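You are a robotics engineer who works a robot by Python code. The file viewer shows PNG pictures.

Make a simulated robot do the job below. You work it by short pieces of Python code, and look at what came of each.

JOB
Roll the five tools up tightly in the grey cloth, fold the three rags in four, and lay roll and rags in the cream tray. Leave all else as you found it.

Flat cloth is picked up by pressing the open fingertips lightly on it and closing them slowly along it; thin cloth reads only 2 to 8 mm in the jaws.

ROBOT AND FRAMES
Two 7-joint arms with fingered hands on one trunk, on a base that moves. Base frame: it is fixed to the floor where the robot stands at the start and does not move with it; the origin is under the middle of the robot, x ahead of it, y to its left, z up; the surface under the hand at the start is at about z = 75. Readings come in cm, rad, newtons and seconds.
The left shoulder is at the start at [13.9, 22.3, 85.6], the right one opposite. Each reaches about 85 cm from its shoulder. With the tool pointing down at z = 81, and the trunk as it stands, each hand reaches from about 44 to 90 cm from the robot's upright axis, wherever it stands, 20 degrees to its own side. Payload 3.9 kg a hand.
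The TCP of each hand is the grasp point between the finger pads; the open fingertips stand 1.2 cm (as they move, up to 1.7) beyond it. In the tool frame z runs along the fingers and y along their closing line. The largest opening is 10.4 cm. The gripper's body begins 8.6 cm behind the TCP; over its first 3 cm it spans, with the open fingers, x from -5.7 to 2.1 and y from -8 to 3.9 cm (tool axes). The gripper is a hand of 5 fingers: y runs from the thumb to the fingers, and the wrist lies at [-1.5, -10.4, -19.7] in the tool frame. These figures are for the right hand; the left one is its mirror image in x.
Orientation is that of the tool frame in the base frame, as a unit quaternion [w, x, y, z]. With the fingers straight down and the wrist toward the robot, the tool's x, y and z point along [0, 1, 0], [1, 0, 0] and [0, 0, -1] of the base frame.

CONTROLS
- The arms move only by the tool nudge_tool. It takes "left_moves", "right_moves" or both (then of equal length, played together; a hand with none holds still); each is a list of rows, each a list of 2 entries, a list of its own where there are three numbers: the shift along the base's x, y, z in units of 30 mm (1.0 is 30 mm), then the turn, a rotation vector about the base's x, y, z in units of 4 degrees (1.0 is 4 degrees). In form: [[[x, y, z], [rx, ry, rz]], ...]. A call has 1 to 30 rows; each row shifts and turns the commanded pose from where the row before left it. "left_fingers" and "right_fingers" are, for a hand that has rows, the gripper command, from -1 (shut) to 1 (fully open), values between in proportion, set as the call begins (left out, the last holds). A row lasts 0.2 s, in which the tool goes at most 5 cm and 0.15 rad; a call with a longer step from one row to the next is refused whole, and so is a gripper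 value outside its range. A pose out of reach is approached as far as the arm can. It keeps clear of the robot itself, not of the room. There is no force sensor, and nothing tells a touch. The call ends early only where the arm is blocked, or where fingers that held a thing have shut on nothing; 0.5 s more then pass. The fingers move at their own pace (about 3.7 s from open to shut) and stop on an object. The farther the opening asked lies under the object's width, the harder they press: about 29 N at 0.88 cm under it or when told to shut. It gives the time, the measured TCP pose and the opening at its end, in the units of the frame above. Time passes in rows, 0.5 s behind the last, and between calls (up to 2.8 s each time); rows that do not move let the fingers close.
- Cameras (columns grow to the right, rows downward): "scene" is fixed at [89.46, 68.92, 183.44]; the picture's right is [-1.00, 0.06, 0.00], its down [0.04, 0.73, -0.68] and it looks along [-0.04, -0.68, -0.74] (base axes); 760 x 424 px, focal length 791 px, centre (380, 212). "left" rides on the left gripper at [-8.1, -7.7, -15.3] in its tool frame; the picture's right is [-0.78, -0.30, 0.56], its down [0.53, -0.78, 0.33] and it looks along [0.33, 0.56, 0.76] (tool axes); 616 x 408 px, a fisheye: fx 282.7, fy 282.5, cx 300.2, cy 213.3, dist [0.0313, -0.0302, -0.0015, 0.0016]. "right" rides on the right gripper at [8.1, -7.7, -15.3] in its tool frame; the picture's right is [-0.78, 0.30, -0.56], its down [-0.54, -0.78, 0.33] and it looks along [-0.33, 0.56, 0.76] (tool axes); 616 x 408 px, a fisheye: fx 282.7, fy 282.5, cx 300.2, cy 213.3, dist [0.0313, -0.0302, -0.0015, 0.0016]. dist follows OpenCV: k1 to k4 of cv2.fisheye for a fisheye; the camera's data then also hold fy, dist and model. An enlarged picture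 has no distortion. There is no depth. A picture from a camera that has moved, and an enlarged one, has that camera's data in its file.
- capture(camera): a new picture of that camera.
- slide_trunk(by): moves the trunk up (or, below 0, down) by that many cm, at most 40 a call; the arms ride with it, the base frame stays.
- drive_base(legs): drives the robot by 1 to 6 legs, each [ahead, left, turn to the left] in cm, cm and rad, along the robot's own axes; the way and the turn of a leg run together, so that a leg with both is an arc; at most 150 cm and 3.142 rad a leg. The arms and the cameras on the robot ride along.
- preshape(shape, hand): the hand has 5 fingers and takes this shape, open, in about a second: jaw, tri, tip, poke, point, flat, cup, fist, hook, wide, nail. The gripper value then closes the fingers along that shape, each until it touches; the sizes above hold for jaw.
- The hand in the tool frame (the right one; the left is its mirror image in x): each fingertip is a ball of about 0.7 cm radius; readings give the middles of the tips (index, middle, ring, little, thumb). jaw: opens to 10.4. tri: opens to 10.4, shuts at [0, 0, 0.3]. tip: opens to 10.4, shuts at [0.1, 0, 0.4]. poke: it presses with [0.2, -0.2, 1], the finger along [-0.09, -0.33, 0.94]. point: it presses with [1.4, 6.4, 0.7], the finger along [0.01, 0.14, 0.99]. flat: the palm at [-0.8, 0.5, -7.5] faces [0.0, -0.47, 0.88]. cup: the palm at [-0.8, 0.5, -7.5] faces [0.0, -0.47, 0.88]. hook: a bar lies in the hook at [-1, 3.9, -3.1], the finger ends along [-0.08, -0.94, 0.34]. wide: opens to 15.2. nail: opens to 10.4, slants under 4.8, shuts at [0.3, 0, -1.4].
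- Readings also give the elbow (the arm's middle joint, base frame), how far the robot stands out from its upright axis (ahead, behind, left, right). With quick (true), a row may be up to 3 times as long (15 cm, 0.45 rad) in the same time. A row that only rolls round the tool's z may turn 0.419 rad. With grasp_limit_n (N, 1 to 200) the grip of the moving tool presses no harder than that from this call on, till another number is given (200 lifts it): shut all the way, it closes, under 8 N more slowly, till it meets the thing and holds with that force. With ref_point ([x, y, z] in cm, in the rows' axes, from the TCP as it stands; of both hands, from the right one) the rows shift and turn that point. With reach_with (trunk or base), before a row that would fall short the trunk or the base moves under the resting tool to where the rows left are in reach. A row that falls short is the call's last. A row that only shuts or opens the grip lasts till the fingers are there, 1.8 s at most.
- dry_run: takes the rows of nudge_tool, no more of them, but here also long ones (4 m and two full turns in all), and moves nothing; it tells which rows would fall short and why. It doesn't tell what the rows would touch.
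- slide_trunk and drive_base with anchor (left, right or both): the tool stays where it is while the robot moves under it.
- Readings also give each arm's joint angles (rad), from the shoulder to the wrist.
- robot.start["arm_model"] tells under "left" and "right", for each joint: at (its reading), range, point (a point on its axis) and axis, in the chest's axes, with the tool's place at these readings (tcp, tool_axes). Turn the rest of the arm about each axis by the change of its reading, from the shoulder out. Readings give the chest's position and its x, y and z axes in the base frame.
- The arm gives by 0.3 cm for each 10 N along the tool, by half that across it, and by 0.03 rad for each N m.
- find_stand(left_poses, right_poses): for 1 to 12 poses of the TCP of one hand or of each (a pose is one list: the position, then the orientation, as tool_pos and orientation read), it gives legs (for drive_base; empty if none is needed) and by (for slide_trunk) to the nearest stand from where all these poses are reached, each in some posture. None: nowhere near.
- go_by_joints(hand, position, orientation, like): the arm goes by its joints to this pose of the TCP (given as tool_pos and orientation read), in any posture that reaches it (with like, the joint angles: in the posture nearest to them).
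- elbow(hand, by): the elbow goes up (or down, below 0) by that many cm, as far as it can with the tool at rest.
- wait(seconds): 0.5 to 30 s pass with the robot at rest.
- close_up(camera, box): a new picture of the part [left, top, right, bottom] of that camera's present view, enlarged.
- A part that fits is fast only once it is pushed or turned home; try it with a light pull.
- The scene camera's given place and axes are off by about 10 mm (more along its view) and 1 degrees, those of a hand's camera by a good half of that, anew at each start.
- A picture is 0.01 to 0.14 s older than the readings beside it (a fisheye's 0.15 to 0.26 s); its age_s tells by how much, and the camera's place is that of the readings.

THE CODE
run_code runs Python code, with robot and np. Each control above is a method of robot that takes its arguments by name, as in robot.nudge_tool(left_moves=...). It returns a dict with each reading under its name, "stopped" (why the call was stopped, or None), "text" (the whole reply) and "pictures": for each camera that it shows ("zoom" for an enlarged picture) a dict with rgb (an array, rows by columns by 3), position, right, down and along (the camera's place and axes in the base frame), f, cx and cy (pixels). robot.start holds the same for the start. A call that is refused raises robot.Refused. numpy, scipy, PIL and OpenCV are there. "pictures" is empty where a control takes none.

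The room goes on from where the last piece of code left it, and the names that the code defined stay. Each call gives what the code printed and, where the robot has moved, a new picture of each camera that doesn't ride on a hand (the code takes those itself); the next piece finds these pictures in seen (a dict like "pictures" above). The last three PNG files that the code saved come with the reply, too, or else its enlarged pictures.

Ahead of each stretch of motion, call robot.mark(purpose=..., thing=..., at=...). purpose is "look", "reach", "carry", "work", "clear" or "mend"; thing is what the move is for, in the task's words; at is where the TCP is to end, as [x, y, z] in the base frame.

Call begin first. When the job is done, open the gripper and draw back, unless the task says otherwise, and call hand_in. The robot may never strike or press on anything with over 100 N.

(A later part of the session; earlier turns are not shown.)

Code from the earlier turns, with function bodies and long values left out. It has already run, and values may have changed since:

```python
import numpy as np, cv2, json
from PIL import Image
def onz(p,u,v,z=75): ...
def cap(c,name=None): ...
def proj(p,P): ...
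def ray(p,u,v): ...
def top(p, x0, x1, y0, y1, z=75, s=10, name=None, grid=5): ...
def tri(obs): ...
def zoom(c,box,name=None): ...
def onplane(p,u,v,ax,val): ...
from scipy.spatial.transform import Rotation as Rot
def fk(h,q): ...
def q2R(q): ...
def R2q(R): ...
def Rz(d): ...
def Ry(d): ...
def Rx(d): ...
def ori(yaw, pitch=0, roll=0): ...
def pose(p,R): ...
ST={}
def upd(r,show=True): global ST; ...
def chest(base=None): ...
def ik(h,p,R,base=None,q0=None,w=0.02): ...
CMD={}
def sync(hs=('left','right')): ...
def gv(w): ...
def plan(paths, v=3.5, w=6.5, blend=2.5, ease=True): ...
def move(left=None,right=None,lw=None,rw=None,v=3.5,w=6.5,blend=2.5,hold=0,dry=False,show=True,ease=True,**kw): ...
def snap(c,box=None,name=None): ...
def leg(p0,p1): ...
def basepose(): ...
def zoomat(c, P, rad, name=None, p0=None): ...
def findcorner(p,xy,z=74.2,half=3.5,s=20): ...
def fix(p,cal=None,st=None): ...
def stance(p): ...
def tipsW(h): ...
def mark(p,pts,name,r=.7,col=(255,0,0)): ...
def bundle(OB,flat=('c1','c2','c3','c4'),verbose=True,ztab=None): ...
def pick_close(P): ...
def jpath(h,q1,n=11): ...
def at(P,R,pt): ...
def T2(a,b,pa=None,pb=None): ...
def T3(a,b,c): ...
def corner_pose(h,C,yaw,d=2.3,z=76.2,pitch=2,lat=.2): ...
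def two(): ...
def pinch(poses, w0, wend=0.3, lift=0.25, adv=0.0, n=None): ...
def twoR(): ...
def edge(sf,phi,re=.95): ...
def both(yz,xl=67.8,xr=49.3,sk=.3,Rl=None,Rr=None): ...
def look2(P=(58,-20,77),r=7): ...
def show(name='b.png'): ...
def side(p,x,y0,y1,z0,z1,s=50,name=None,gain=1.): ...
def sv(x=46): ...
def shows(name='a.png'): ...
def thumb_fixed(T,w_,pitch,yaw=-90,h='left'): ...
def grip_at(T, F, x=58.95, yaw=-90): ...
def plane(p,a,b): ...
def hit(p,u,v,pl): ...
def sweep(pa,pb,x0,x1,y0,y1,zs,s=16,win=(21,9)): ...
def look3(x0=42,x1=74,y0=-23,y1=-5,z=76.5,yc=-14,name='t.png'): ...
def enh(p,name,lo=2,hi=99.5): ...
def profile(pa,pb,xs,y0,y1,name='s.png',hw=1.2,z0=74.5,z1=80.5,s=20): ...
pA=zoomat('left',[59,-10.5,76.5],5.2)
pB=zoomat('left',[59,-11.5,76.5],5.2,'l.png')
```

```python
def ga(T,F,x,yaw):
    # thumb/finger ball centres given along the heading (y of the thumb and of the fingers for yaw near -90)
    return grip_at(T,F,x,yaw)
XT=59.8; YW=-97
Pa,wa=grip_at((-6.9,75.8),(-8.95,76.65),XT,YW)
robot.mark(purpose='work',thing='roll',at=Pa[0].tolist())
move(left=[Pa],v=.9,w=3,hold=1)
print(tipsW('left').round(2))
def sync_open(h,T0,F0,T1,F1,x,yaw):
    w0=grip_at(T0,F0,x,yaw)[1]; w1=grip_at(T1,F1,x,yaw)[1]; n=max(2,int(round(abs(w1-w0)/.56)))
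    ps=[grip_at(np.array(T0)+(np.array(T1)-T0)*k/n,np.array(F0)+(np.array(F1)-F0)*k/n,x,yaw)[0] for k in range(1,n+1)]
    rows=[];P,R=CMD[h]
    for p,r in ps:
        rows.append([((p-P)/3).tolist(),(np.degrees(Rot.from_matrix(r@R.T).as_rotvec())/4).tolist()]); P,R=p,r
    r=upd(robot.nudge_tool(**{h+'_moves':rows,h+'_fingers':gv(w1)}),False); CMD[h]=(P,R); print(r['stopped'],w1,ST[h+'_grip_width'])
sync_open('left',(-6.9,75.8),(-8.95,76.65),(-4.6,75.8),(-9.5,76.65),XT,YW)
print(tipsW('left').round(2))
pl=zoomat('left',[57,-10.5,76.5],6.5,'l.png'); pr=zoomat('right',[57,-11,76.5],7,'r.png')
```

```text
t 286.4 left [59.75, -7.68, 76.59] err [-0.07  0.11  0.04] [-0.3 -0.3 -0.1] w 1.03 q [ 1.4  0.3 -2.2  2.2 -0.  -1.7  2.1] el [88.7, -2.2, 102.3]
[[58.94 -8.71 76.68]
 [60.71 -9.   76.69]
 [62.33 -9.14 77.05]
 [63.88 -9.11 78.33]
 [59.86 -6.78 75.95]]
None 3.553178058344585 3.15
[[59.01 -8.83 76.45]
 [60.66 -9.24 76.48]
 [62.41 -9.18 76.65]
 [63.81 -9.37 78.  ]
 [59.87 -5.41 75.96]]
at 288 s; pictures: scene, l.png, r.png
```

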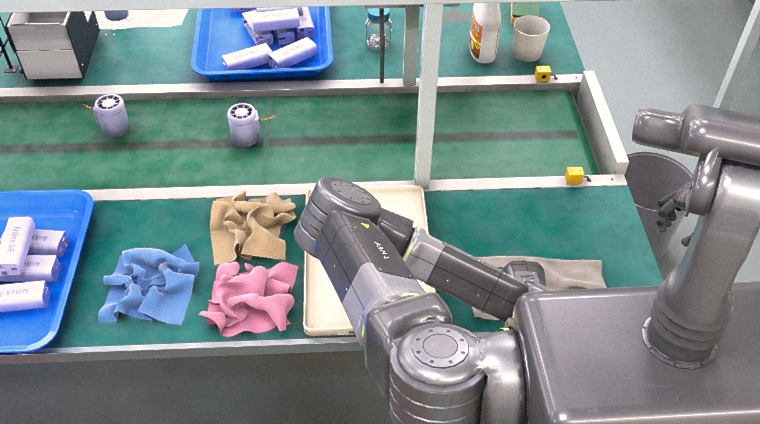

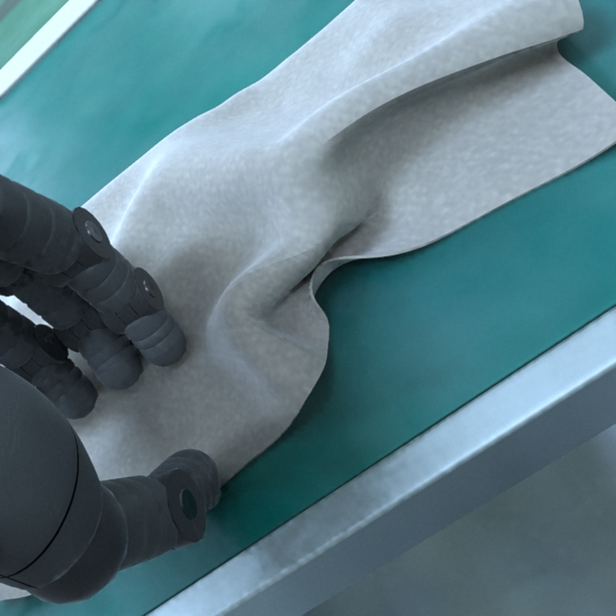

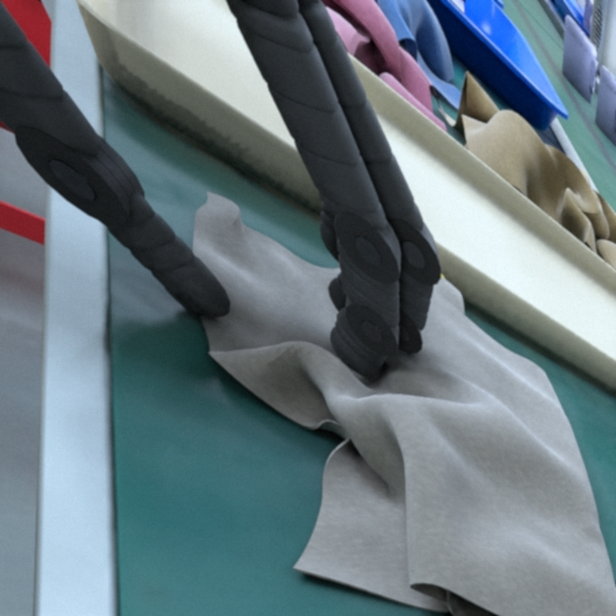

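```python
sync_open('left',(-4.6,75.8),(-9.5,76.65),(-3.2,75.82),(-11.0,76.6),XT,YW)
print(tipsW('left').round(2))
pl=zoomat('left',[57,-10.5,76.5],6.5,'l.png'); pr=zoomat('right',[57,-11,76.5],7,'r.png')
pc=snap('scene',[430,200,610,330],'s.png')
```

```text
None 6.418902984474294 6.98
[[ 58.5  -11.    76.7 ]
 [ 60.23 -11.03  76.66]
 [ 61.98 -11.34  77.14]
 [ 63.28 -11.47  78.3 ]
 [ 60.3   -2.39  75.95]]
at 290 s; pictures: scene, l.png, r.png, s.png
```

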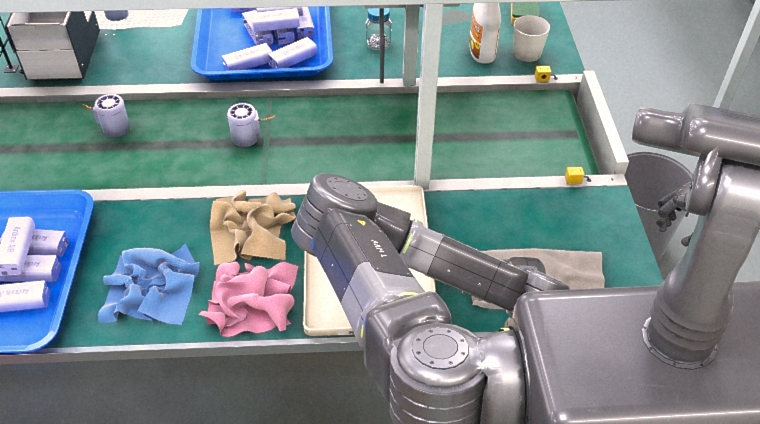

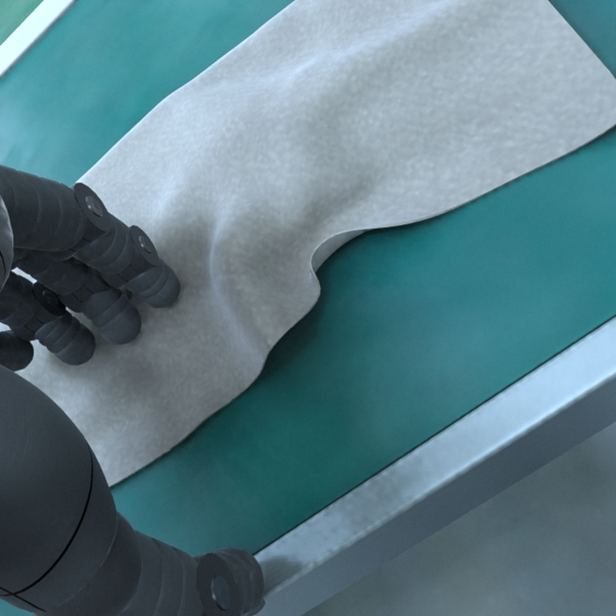

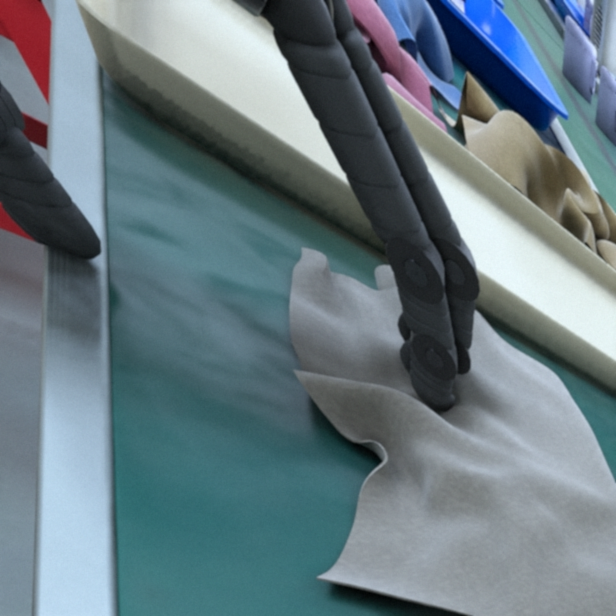

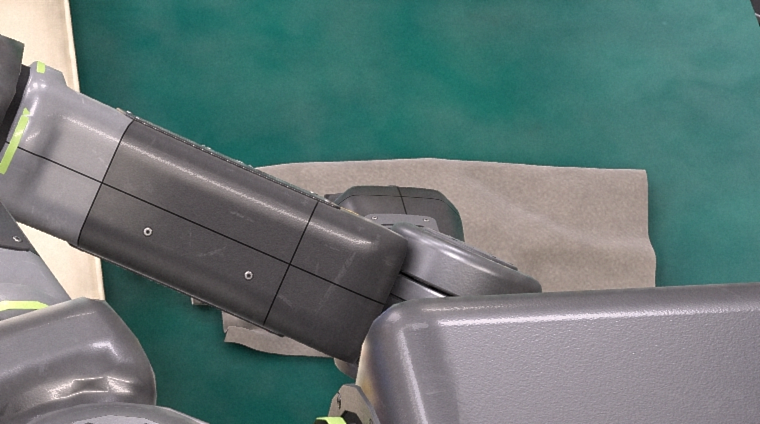

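```python
robot.mark(purpose='mend',thing='roll',at=[58.5,-15.2,81])
move(left=[(CMD['left'][0]+[0,.3,2.5],None),(np.array([58.5,-11,81.5]),ori(-92,3)),(np.array([58.5,-15.2,81]),ori(-90,0))],lw=10.0,v=[1,1.5,1.5],blend=1.2,hold=1)
pr=zoomat('right',[56,-14,76],8,'r.png'); pl=zoomat('left',[55,-14,76],7.5,'l.png')
pc=snap('scene',[430,200,610,330])
Image.fromarray(np.vstack([top(fix(q),42,76,-23,-3,76.3,24,None,grid=2) for q in(pc,pl)])).save('t.png')
```

```text
t 292.0 left [58.49, -15.21, 80.85] err [-0.01 -0.01 -0.15] [ 0.  -0.3 -0.1] w 9.75 q [ 1.6  0.3 -1.8  1.9  0.7 -1.4  1.7] el [89.3, -3.5, 108.5]
at 292 s; pictures: scene, r.png, l.png, t.png
```

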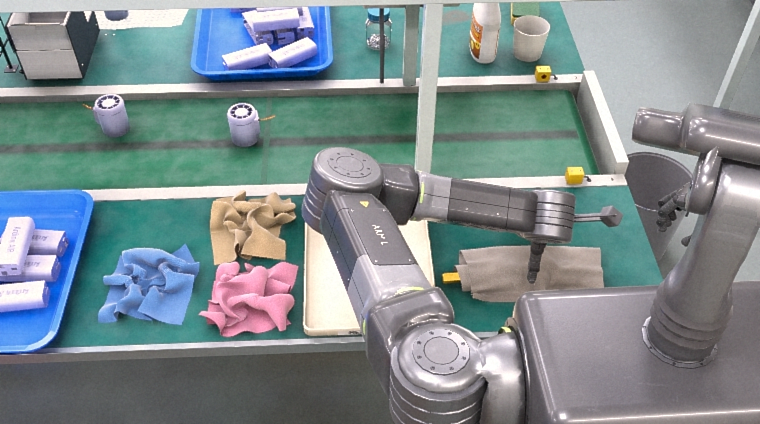

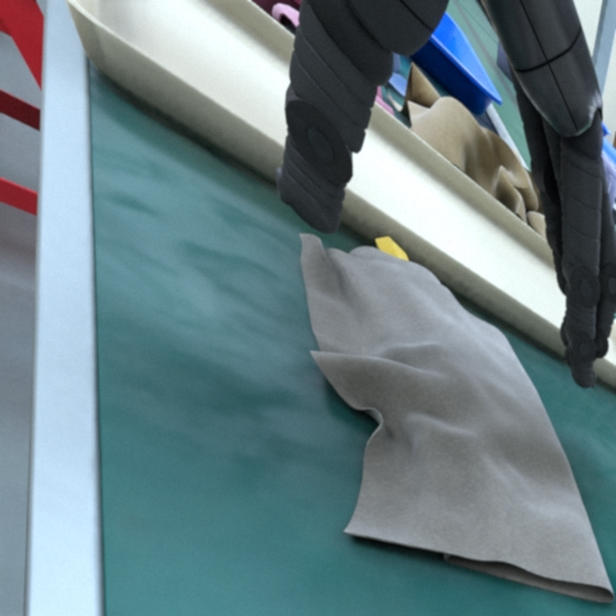

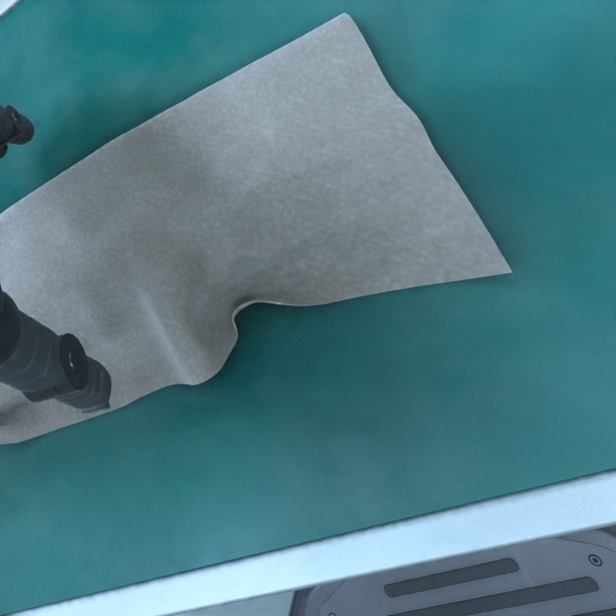

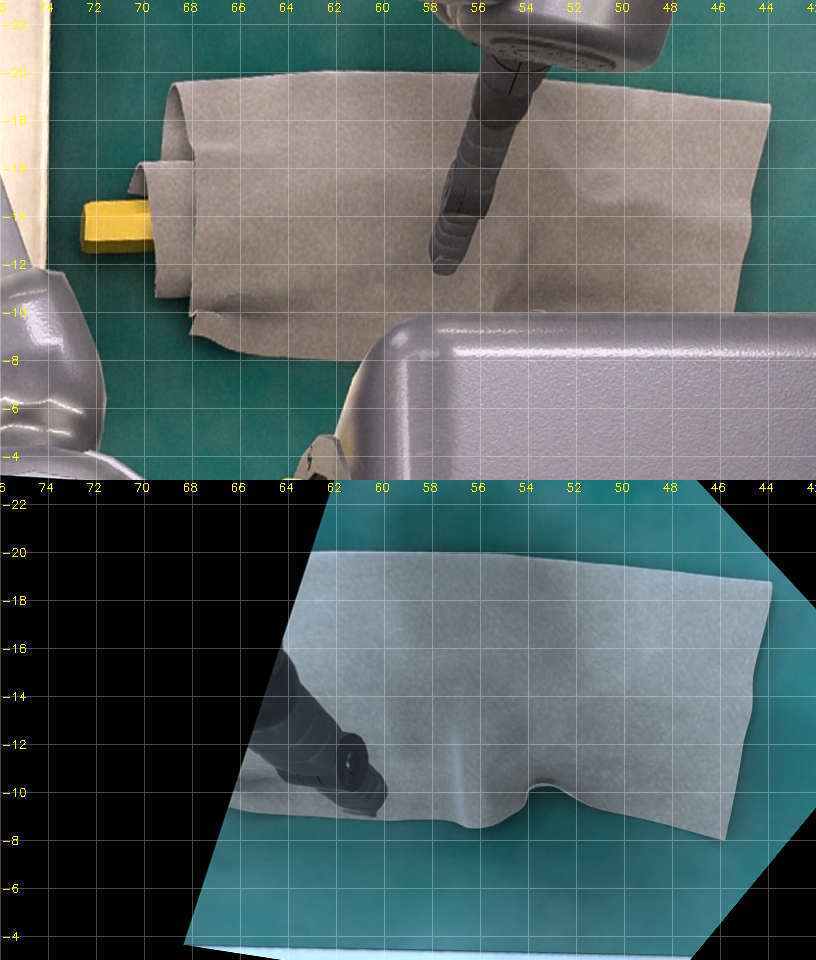

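```python
pr=zoomat('right',[55,-10,76.3],2.8,'r.png'); pl=zoomat('left',[55,-10.3,76.3],3,'l.png')
```

```text
at 292 s; pictures: r.png, l.png
```

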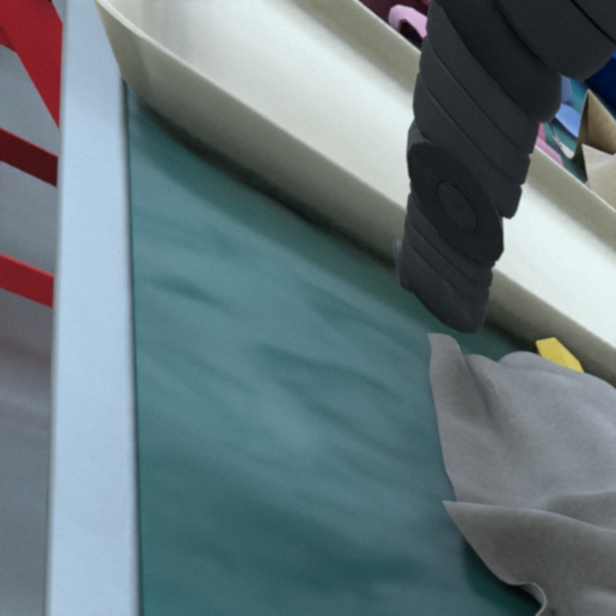

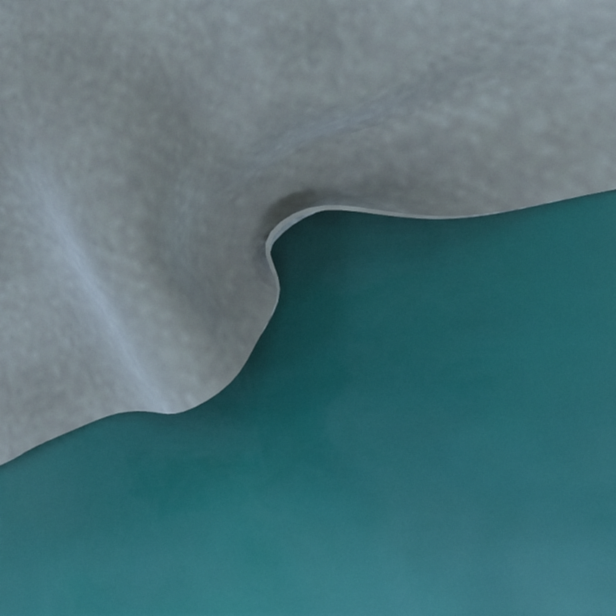

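```python
print(tri([(fix(pl),185,411),(fix(pr),443,501)]))
print(tri([(fix(pl),270,243),(fix(pr),543,590)]))
for uv in[(0,465),(130,411),(330,207),(450,217),(615,190)]: print(onz(fix(pl),*uv,75.15))
for yaw in(-45,-20,0):
  for p in[(56,-9,76.5),(56,-20,88),(56,-30,77)]:
    q,e,m,el=ik('right',p,ori(yaw),q0=[1.5,.9,-2,1.8,.8,-.6,.6]); print(yaw,p,q,round(e,2),round(m,2))
```

```text
(array([56.42, -8.5 , 76.07]), [0.0, 0.0])
(array([ 54.06, -10.34,  75.69]), [0.12, 0.12])
[60.27 -8.91 75.15]
[57.62 -8.88 75.15]
[ 53.03 -10.41  75.15]
[51.52 -9.57 75.15]
[49.35 -9.01 75.15]
-45 (56, -9, 76.5) [ 0.94  0.6  -1.3   2.03  0.64 -1.12  0.59] 0.0 0.48
-45 (56, -20, 88) [ 1.37  0.53 -1.34  1.74  1.09 -1.1   0.42] 0.0 0.77
-45 (56, -30, 77) [ 1.18  0.29 -1.22  1.13  1.1  -0.9  -0.03] 0.0 0.7
-20 (56, -9, 76.5) [ 0.96  0.61 -1.24  1.91  1.05 -1.01 -0.06] 0.0 0.6
-20 (56, -20, 88) [ 1.34  0.51 -1.25  1.58  1.44 -1.1  -0.25] 0.0 0.91
-20 (56, -30, 77) [ 1.24  0.22 -1.21  0.86  1.54 -1.   -0.78] 0.0 0.62
0 (56, -9, 76.5) [ 1.02  0.58 -1.25  1.77  1.37 -1.05 -0.56] 0.0 0.74
0 (56, -20, 88) [ 1.35  0.44 -1.23  1.4   1.68 -1.22 -0.73] 0.0 0.78
0 (56, -30, 77) [ 1.3   0.02 -1.06  0.43  1.61 -1.26 -1.36] 0.01 0.4
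at 292 s; pictures: none, as the robot has not moved
```

```python
robot.mark(purpose='mend',thing='grey cloth',at=[60.2,-9.0,79])
upd(robot.preshape(shape='tri',hand='right'),False); print(ST['right_fingertips'],ST['right_grip_width'])
RR=ori(10,1)
L=[(np.array([64,-15,85.]),ori(-98,0)),(np.array([74,-15,86.]),ori(-108,0)),(np.array([76,-15,86.]),ori(-110,0))]
Rr=[(np.array([32,-18,82.]),ori(-35,6)),(np.array([48,-11,83.]),ori(-5,2)),(np.array([60.2,-9.0,79.]),RR)]
move(left=L,right=Rr,lw=3.5,rw=4.2,v=[2.2,2.8,2.2],dry=True)
```

```text
[[0.8, 5.81, 0.3], [-0.91, 5.97, 0.43], [-2.5, -0.65, -5.15], [-3.57, -0.79, -5.62], [-0.04, -5.89, 0.25]] 9.82
dry 17 every row is in reach
left fingertips at the last pose, as now bent (base frame): [[73.6, -19.9, 85.5], [75.1, -20.7, 85.5], [76.7, -21.4, 85.9], [78.1, -21.7, 87.7], [78.0, -9.5, 85.6]]
right fingertips at the last pose, as now bent (base frame): [[65.8, -7.2, 78.9], [66.2, -8.9, 78.8], [59.9, -11.6, 84.2], [60.0, -12.7, 84.6], [54.4, -10.0, 78.7]]
at 293 s; pictures: scene
```

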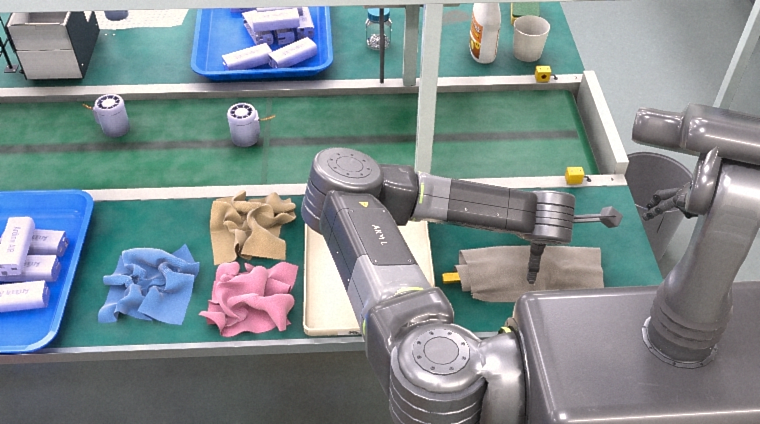

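```python
RR=ori(5,1)
Rr=[(np.array([32,-18,82.]),ori(-35,6)),(np.array([48,-11,83.]),ori(-8,2)),(np.array([60.2,-9.55,78.5]),RR)]
move(left=L,right=Rr,lw=3.5,rw=4.2,v=[2.2,2.8,2.0])
print(tipsW('right').round(2))
pr=zoomat('right',[60,-10.5,75.5],5,'r.png'); pl=zoomat('left',[61,-10.5,75.5],6,'l.png')
tp=tipsW('right')[[0,1,4]]
im=top(fix(pr),52,68,-15,-5,75.2,45,None,grid=1)
for t in tp: cv2.circle(im,(int((68-t[0])*45),int((t[1]+15)*45)),31,(255,0,0),1)
Image.fromarray(im).save('t.png')
```

```text
t 297.9 left [76.01, -14.96, 85.94] err [ 0.01  0.04 -0.06] [-0.3  0.2 -0.2] w 3.62 q [ 1.7  1.  -1.9  2.1  0.9 -0.9  1.1] el [106.9, 8.4, 113.1]
t 297.9 right [60.21, -9.61, 78.51] err [ 0.01 -0.06  0.01] [0.4 0.  0.1] w 4.24 q [ 1.6  0.5 -1.9  1.7  1.8 -0.6 -0.6] el [23.1, -1.8, 108.8]
[[ 62.86  -8.55  78.15]
 [ 63.04 -10.25  78.12]
 [ 59.67 -12.27  84.16]
 [ 59.63 -13.3   84.73]
 [ 57.26  -9.92  78.2 ]]
at 298 s; pictures: scene, r.png, l.png, t.png
```

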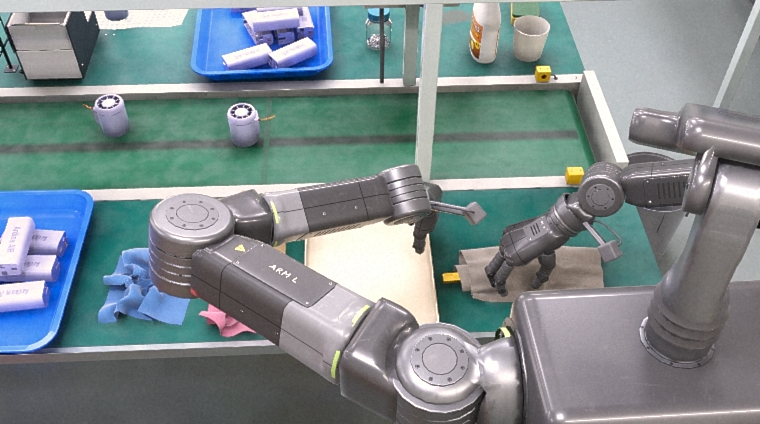

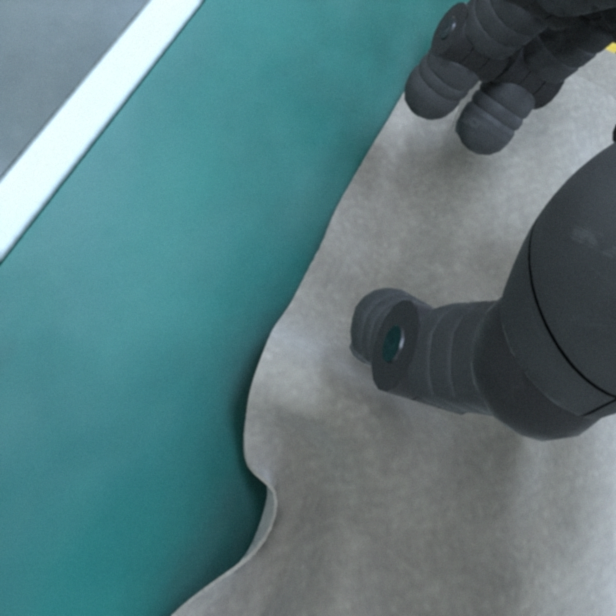

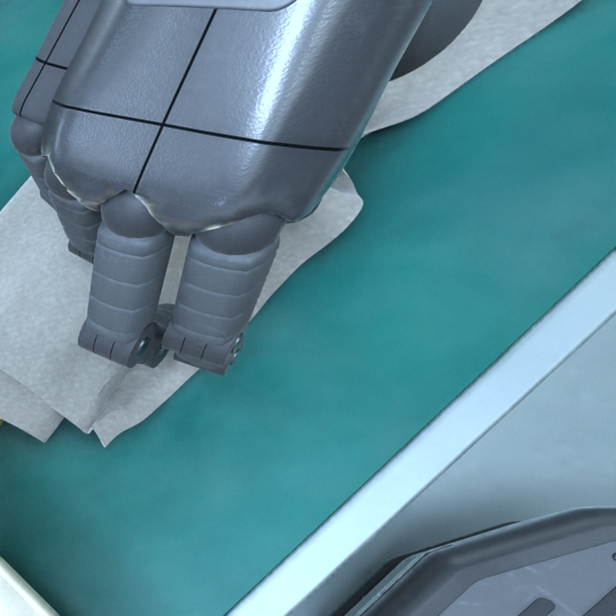

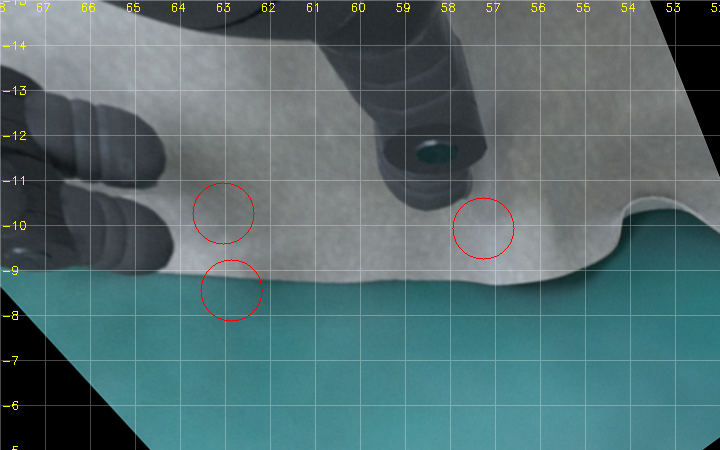

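```python
RR=ori(5,1.5); P=np.array([60.2,-9.5,76.03])
robot.mark(purpose='mend',thing='grey cloth',at=P.tolist())
move(right=[(P,RR)],v=.8,hold=1,grasp_limit_n=12); print(tipsW('right').round(2))
pinch({'right':0},4.2,wend=.2)
move(right=[(CMD['right'][0]+[0,-.5,2.5],None)],v=.9)
pr=zoomat('right',[60,-10.5,76.5],5,'r.png'); pc=snap('scene',[430,200,610,330],'s.png')
```

```text
t 299.3 right [60.22, -9.53, 76.27] err [ 0.02 -0.03  0.24] [ 0.3  0.1 -0.1] w 4.25 q [ 1.5  0.4 -1.9  1.7  1.8 -0.6 -0.7] el [23.4, -1.8, 107.6]
[[ 62.88  -8.47  75.93]
 [ 63.05 -10.18  75.9 ]
 [ 59.63 -12.18  81.92]
 [ 59.58 -13.22  82.49]
 [ 57.27  -9.83  75.94]]
right [60.17, -9.52, 76.27] 0.02 [[0.79, -0.09, 0.25], [-1.01, -0.38, 0.2], [-2.53, -0.45, -6.52], [-3.71, -0.5, -6.97], [0.02, -1.15, 0.26]] None
t 304.6 right [60.23, -10.05, 78.77] err [ 0.03 -0.05 -0.01] [ 0.4  0.1 -0.1] w 0.02 q [ 1.6  0.5 -1.9  1.7  1.9 -0.6 -0.7] el [23.0, -1.8, 108.7]
at 305 s; pictures: scene, r.png, s.png
```

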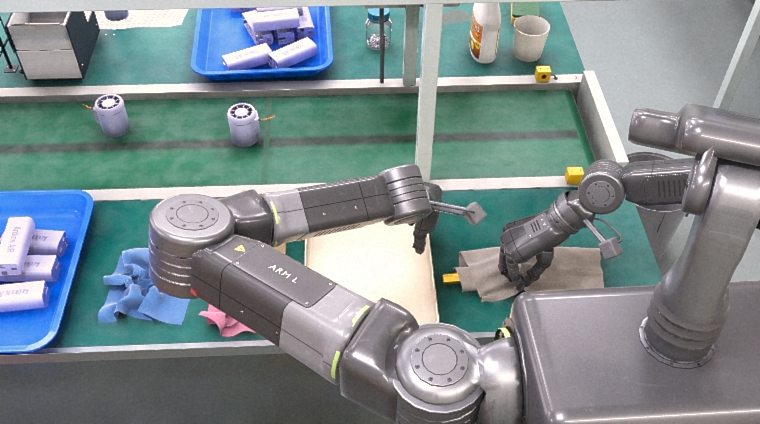

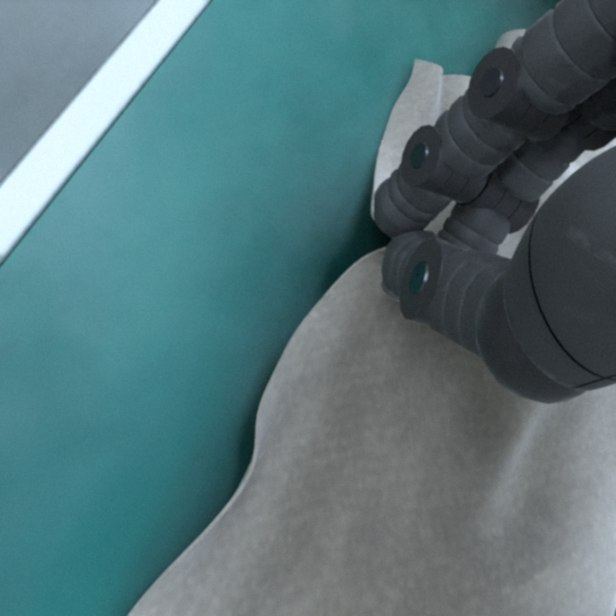

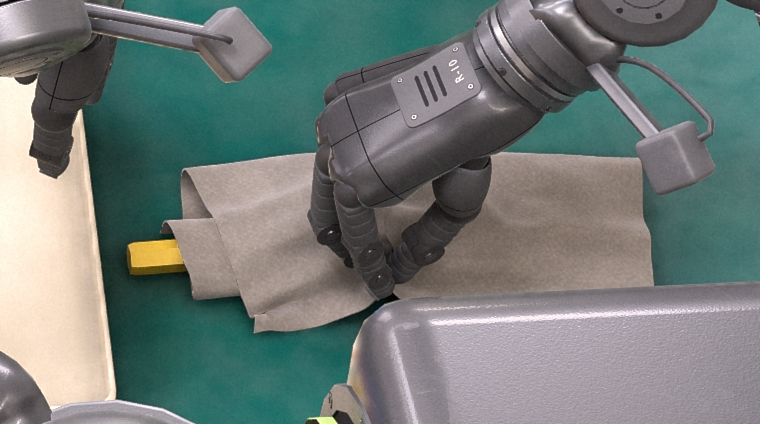

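```python
robot.mark(purpose='mend',thing='grey cloth',at=[59.5,-29.5,78.5])
Rr=[(np.array([60.1,-11.8,82.3]),ori(3,1)),(np.array([60,-15.5,85.6]),ori(0,1)),(np.array([59.8,-20,86.5]),ori(-4,1)),(np.array([59.6,-25,84.5]),ori(-8,1)),(np.array([59.5,-28.5,80.7]),ori(-12,1)),(np.array([59.5,-29.7,78.5]),ori(-14,1))]
move(right=Rr,v=1.7)
pl=zoomat('left',[60,-17,76],9,'l.png'); pc=snap('scene',[430,170,610,310],'s.png'); pr=zoomat('right',[57,-20,76],7,'r.png')
```

```text
t 308.3 right [59.55, -29.75, 78.46] err [ 0.05 -0.05 -0.04] [ 0.  -0.2  0.4] w 0.02 q [ 1.4  0.2 -1.7  0.8  2.1 -0.9 -1. ] el [32.6, -3.8, 105.5]
at 308 s; pictures: scene, l.png, s.png, r.png
```

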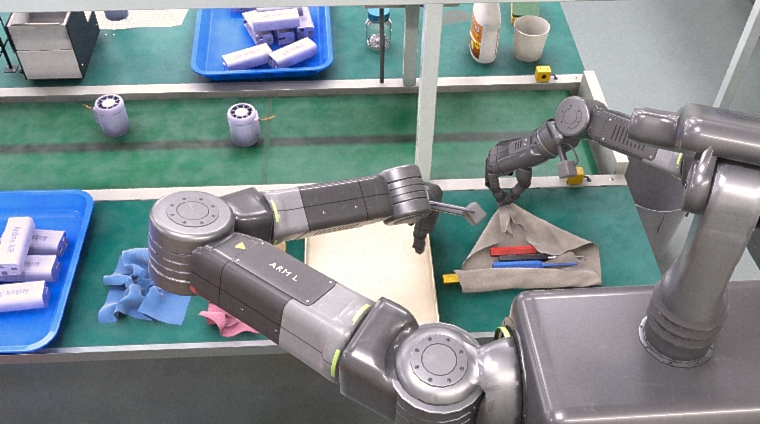

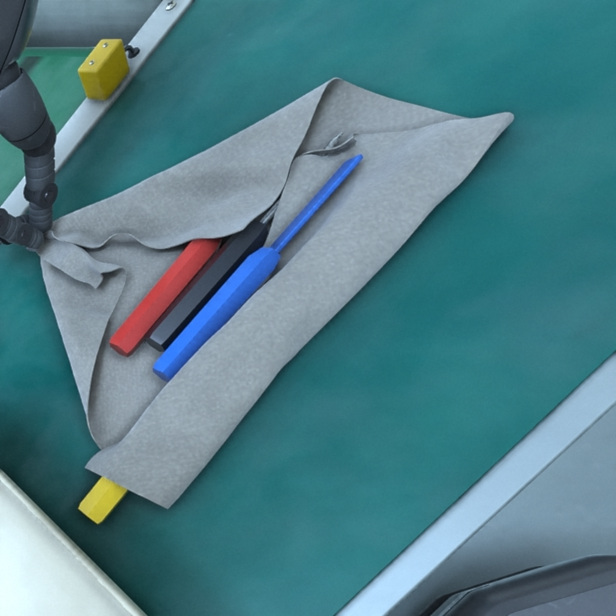

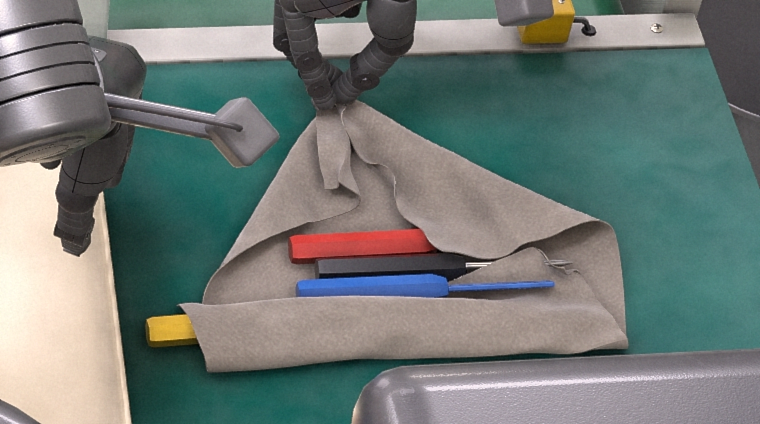

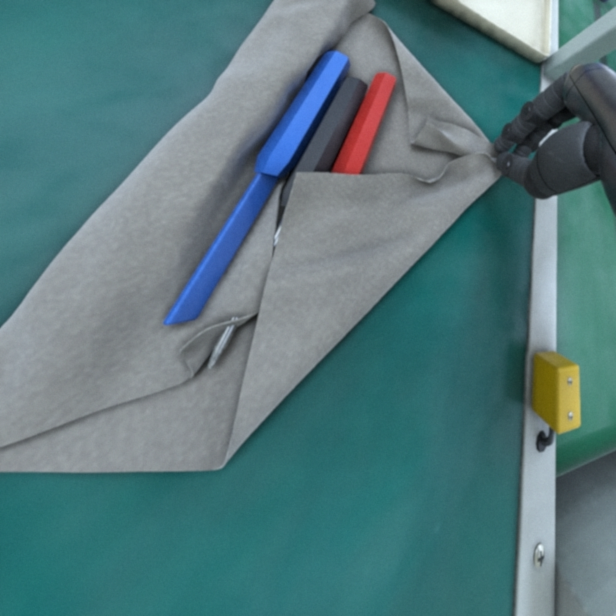

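```python
pl=zoomat('left',[70,-13.5,76],4,'l.png'); pc=snap('scene',[432,255,492,300],'s.png')
pl2=zoomat('left',[58,-15,76],8); pc2=snap('scene',[430,200,610,310])
Image.fromarray(np.vstack([top(fix(q),42,76,-24,-8,76.3,28,None,grid=2) for q in(pc2,pl2)])).save('t.png')
```

```text
at 308 s; pictures: l.png, s.png, t.png
```

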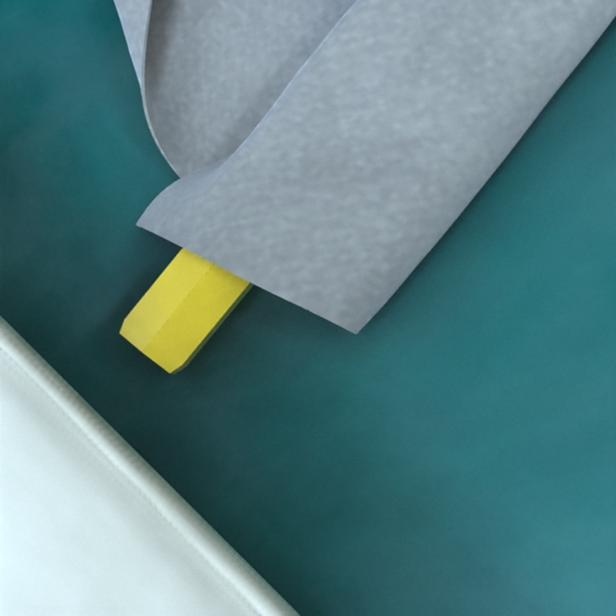

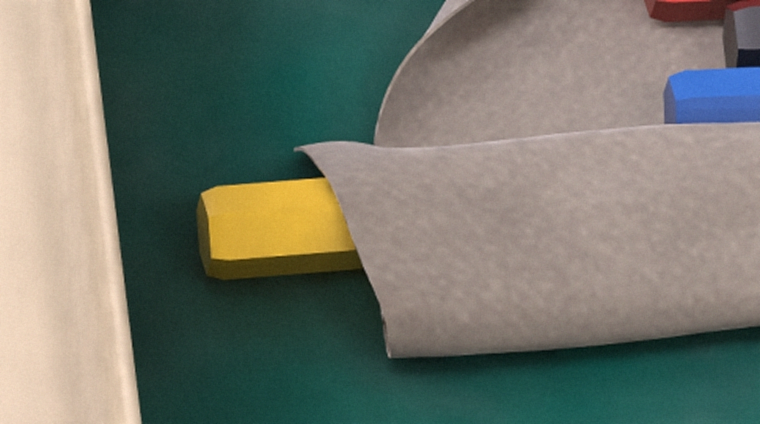

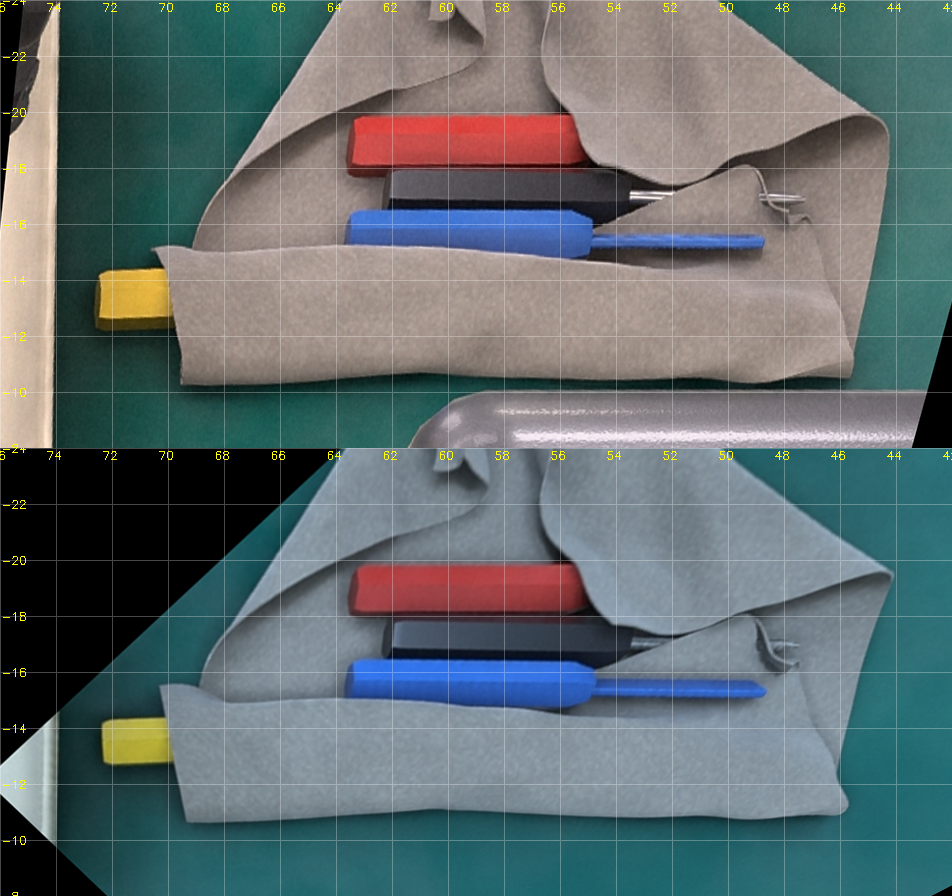

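```python
robot.mark(purpose='mend',thing='tools',at=[72.9,-13.5,78.6])
upd(robot.preshape(shape='poke',hand='left'),False); print(ST['left_fingertips'],ST['left_grip_width'])
ti=np.array(ST['left_fingertips'][0])
Rp=ori(-85,0)
move(left=[at([73.6,-13.6,82],Rp,ti),at([72.85,-13.5,78.2],Rp,ti)],v=[1.5,1.0],blend=1)
print(tipsW('left').round(2))
pl=zoomat('left',[72,-13.5,76.5],3.5,'l.png'); pc=snap('scene',[425,240,495,300],'s.png'); pr=zoomat('right',[71,-13.5,76.5],4,'r.png')
```

```text
[[-0.23, 0.59, 0.6], [0.86, -0.27, -4.22], [2.45, -0.71, -5.26], [3.85, -0.9, -5.7], [-1.26, 0.11, -3.84]] 0.0
t 312.9 left [72.98, -12.88, 78.75] err [-0.05  0.01 -0.05] [-0.1 -0.3 -0.1] w 0.0 q [ 1.5  0.8 -1.9  2.1  0.6 -1.3  1.7] el [101.7, 3.1, 108.2]
[[ 72.82 -13.01  78.46]
 [ 73.75 -12.38  83.41]
 [ 75.35 -11.91  84.26]
 [ 76.59 -11.68  84.89]
 [ 72.39 -12.6   82.86]]
at 313 s; pictures: scene, l.png, s.png, r.png
```

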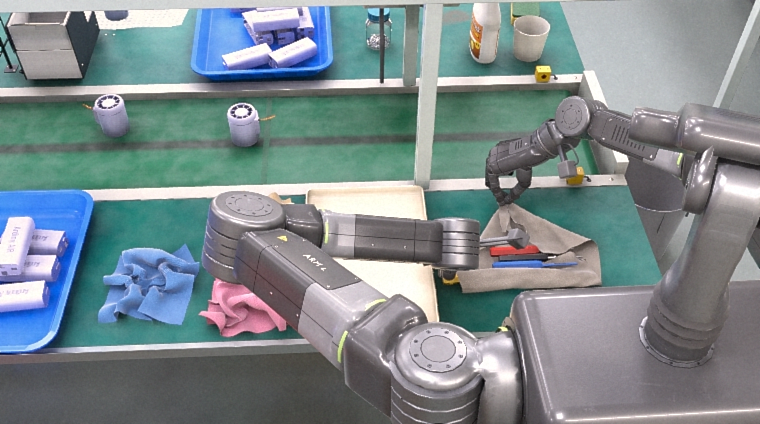

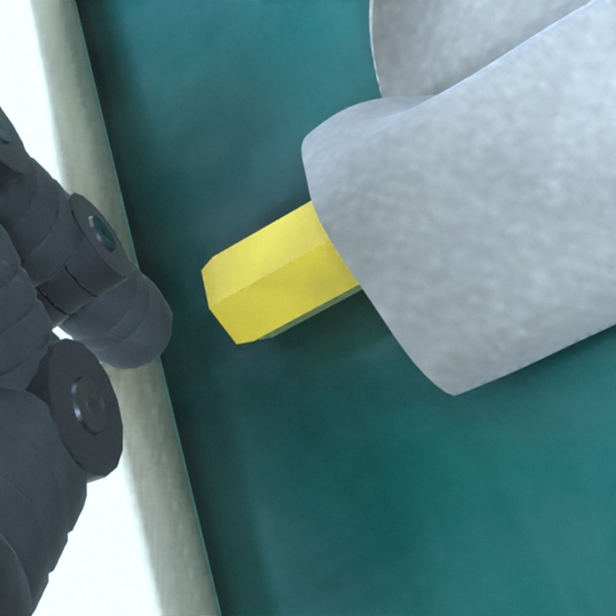

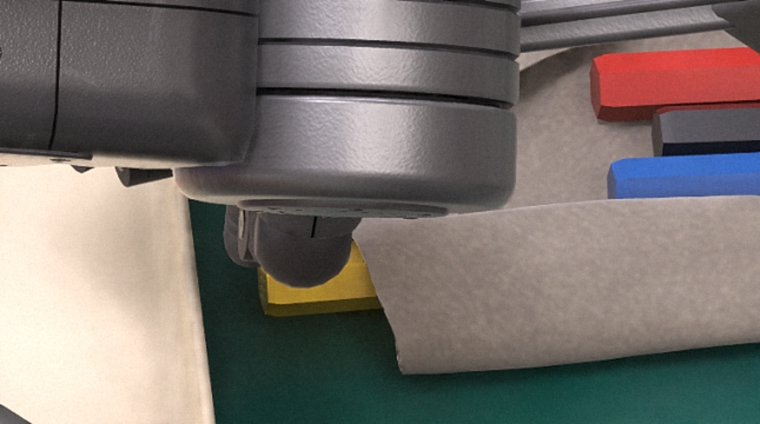

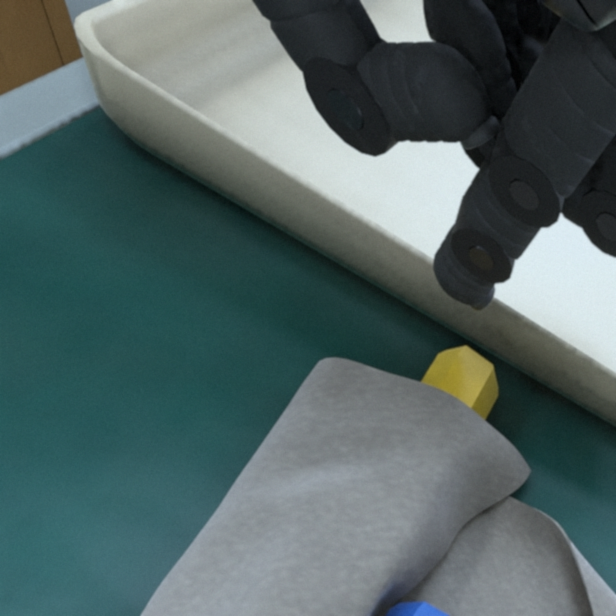

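```python
ti=np.array(ST['left_fingertips'][0]); print(ti)
Y=-13.55
robot.mark(purpose='mend',thing='tools',at=[69,Y,76.6])
L=[at([72.92,Y,77.4],Rp,ti),at([72.35,Y,76.65],Rp,ti),at([71.3,Y,76.3],Ry(8)@Rp,ti),at([68.9,Y,76.25],Ry(24)@Rp,ti)]
move(left=L,v=.6,w=4,blend=.3)
print(tipsW('left')[0].round(2))
pl=zoomat('left',[65,-14,76.5],6,'l.png'); pr=zoomat('right',[62,-14.5,76.5],7,'r.png'); pc=snap('scene',[430,200,610,310],'s.png')
```

```text
[-0.17  0.12  0.29]
t 315.6 left [69.15, -13.4, 76.31] err [-0.01  0.02 -0.14] [ 0.1 -0.1 -0.2] w 0.0 q [ 1.3  0.9 -1.8  2.1  0.4 -0.9  1.9] el [104.4, 6.6, 105.0]
[ 68.77 -13.49  76.15]
at 316 s; pictures: scene, l.png, r.png, s.png
```

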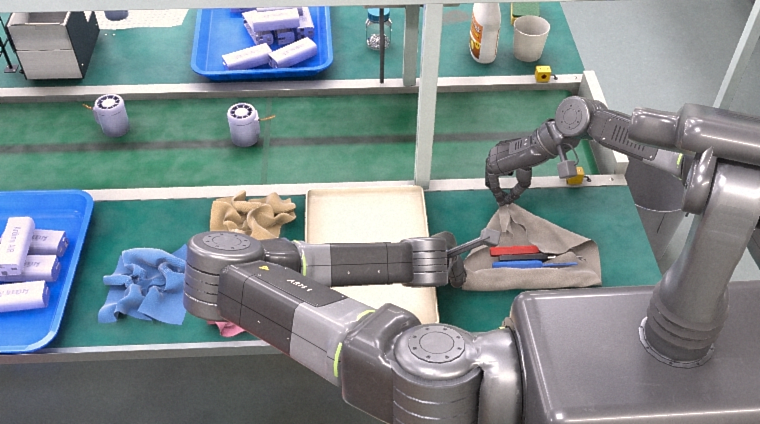

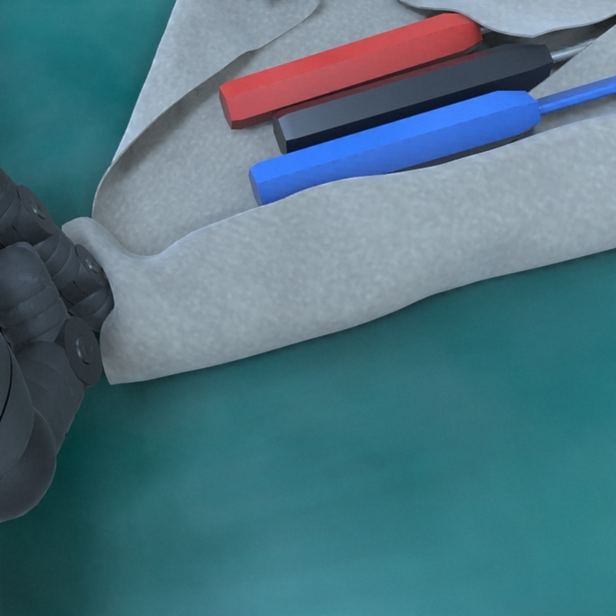

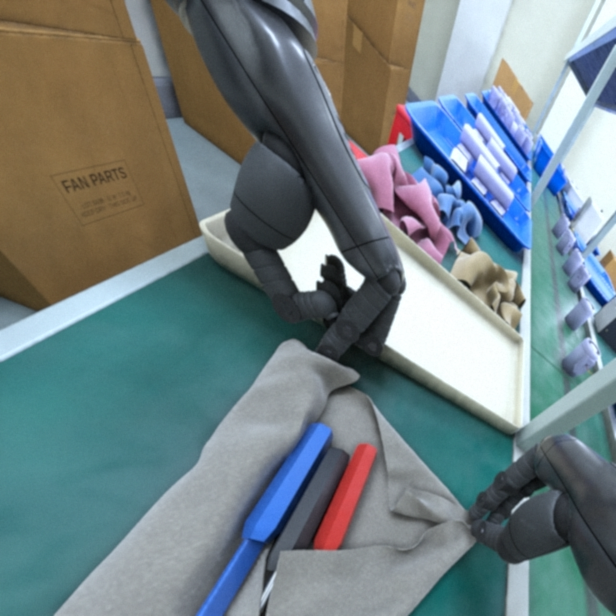

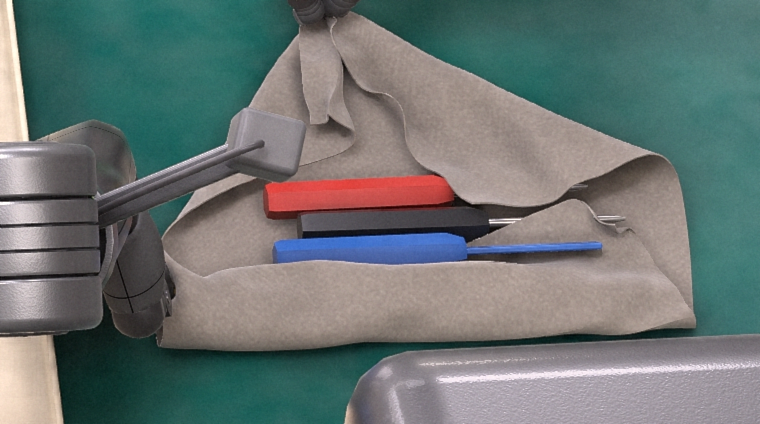

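```python
robot.mark(purpose='mend',thing='tools',at=[66,Y,76.6])
L=[at([67.5,Y,76.35],Ry(33)@Rp,ti),at([65.7,Y,76.35],Ry(38)@Rp,ti)]
move(left=L,v=.6,w=4,blend=.3)
print(tipsW('left').round(2))
pl=zoomat('left',[63,-14,76.5],6,'l.png'); pc=snap('scene',[430,200,610,310],'s.png')
```

```text
t 317.5 left [66.0, -13.38, 76.4] err [-0.    0.04 -0.08] [-0.1 -0.   0. ] w 0.0 q [ 1.2  0.9 -1.7  2.   0.3 -0.6  2. ] el [104.8, 8.2, 102.3]
[[ 65.59 -13.48  76.34]
 [ 69.5  -12.88  79.58]
 [ 71.28 -12.41  79.26]
 [ 72.69 -12.34  79.03]
 [ 68.08 -13.1   79.99]]
at 317 s; pictures: scene, l.png, s.png
```

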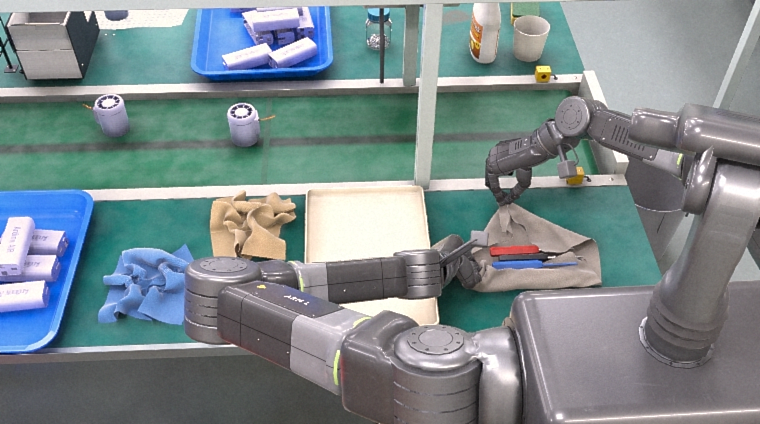

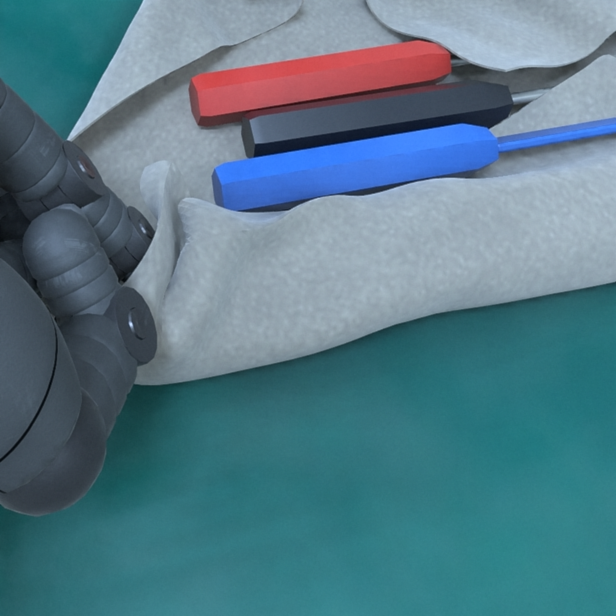

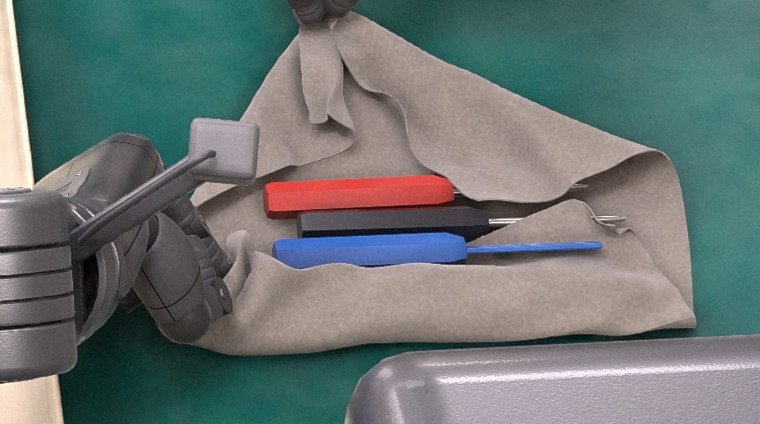

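```python
robot.mark(purpose='clear',thing='tools',at=[68,-14,84])
L=[at([68.2,Y,76.5],Ry(34)@Rp,ti),at([70.6,Y,77.6],Ry(25)@Rp,ti),at([70.6,-13.8,80.5],Ry(12)@Rp,ti),(np.array([67.5,-14,84.]),ori(-95,0))]
move(left=L,v=[1,1,1.4,1.6],w=5,blend=.8)
pl=zoomat('left',[61,-14.5,76.5],7,'l.png'); pr=zoomat('right',[59,-15.5,76.5],5,'r.png'); pc=snap('scene',[430,200,610,310],'s.png')
```

```text
t 320.4 left [67.44, -13.91, 83.9] err [-0.06  0.09 -0.1 ] [-0.2 -0.1 -0.2] w 0.0 q [ 1.7  0.6 -1.9  2.1  0.7 -1.3  1.6] el [98.6, 0.6, 112.0]
at 320 s; pictures: scene, l.png, r.png, s.png
```

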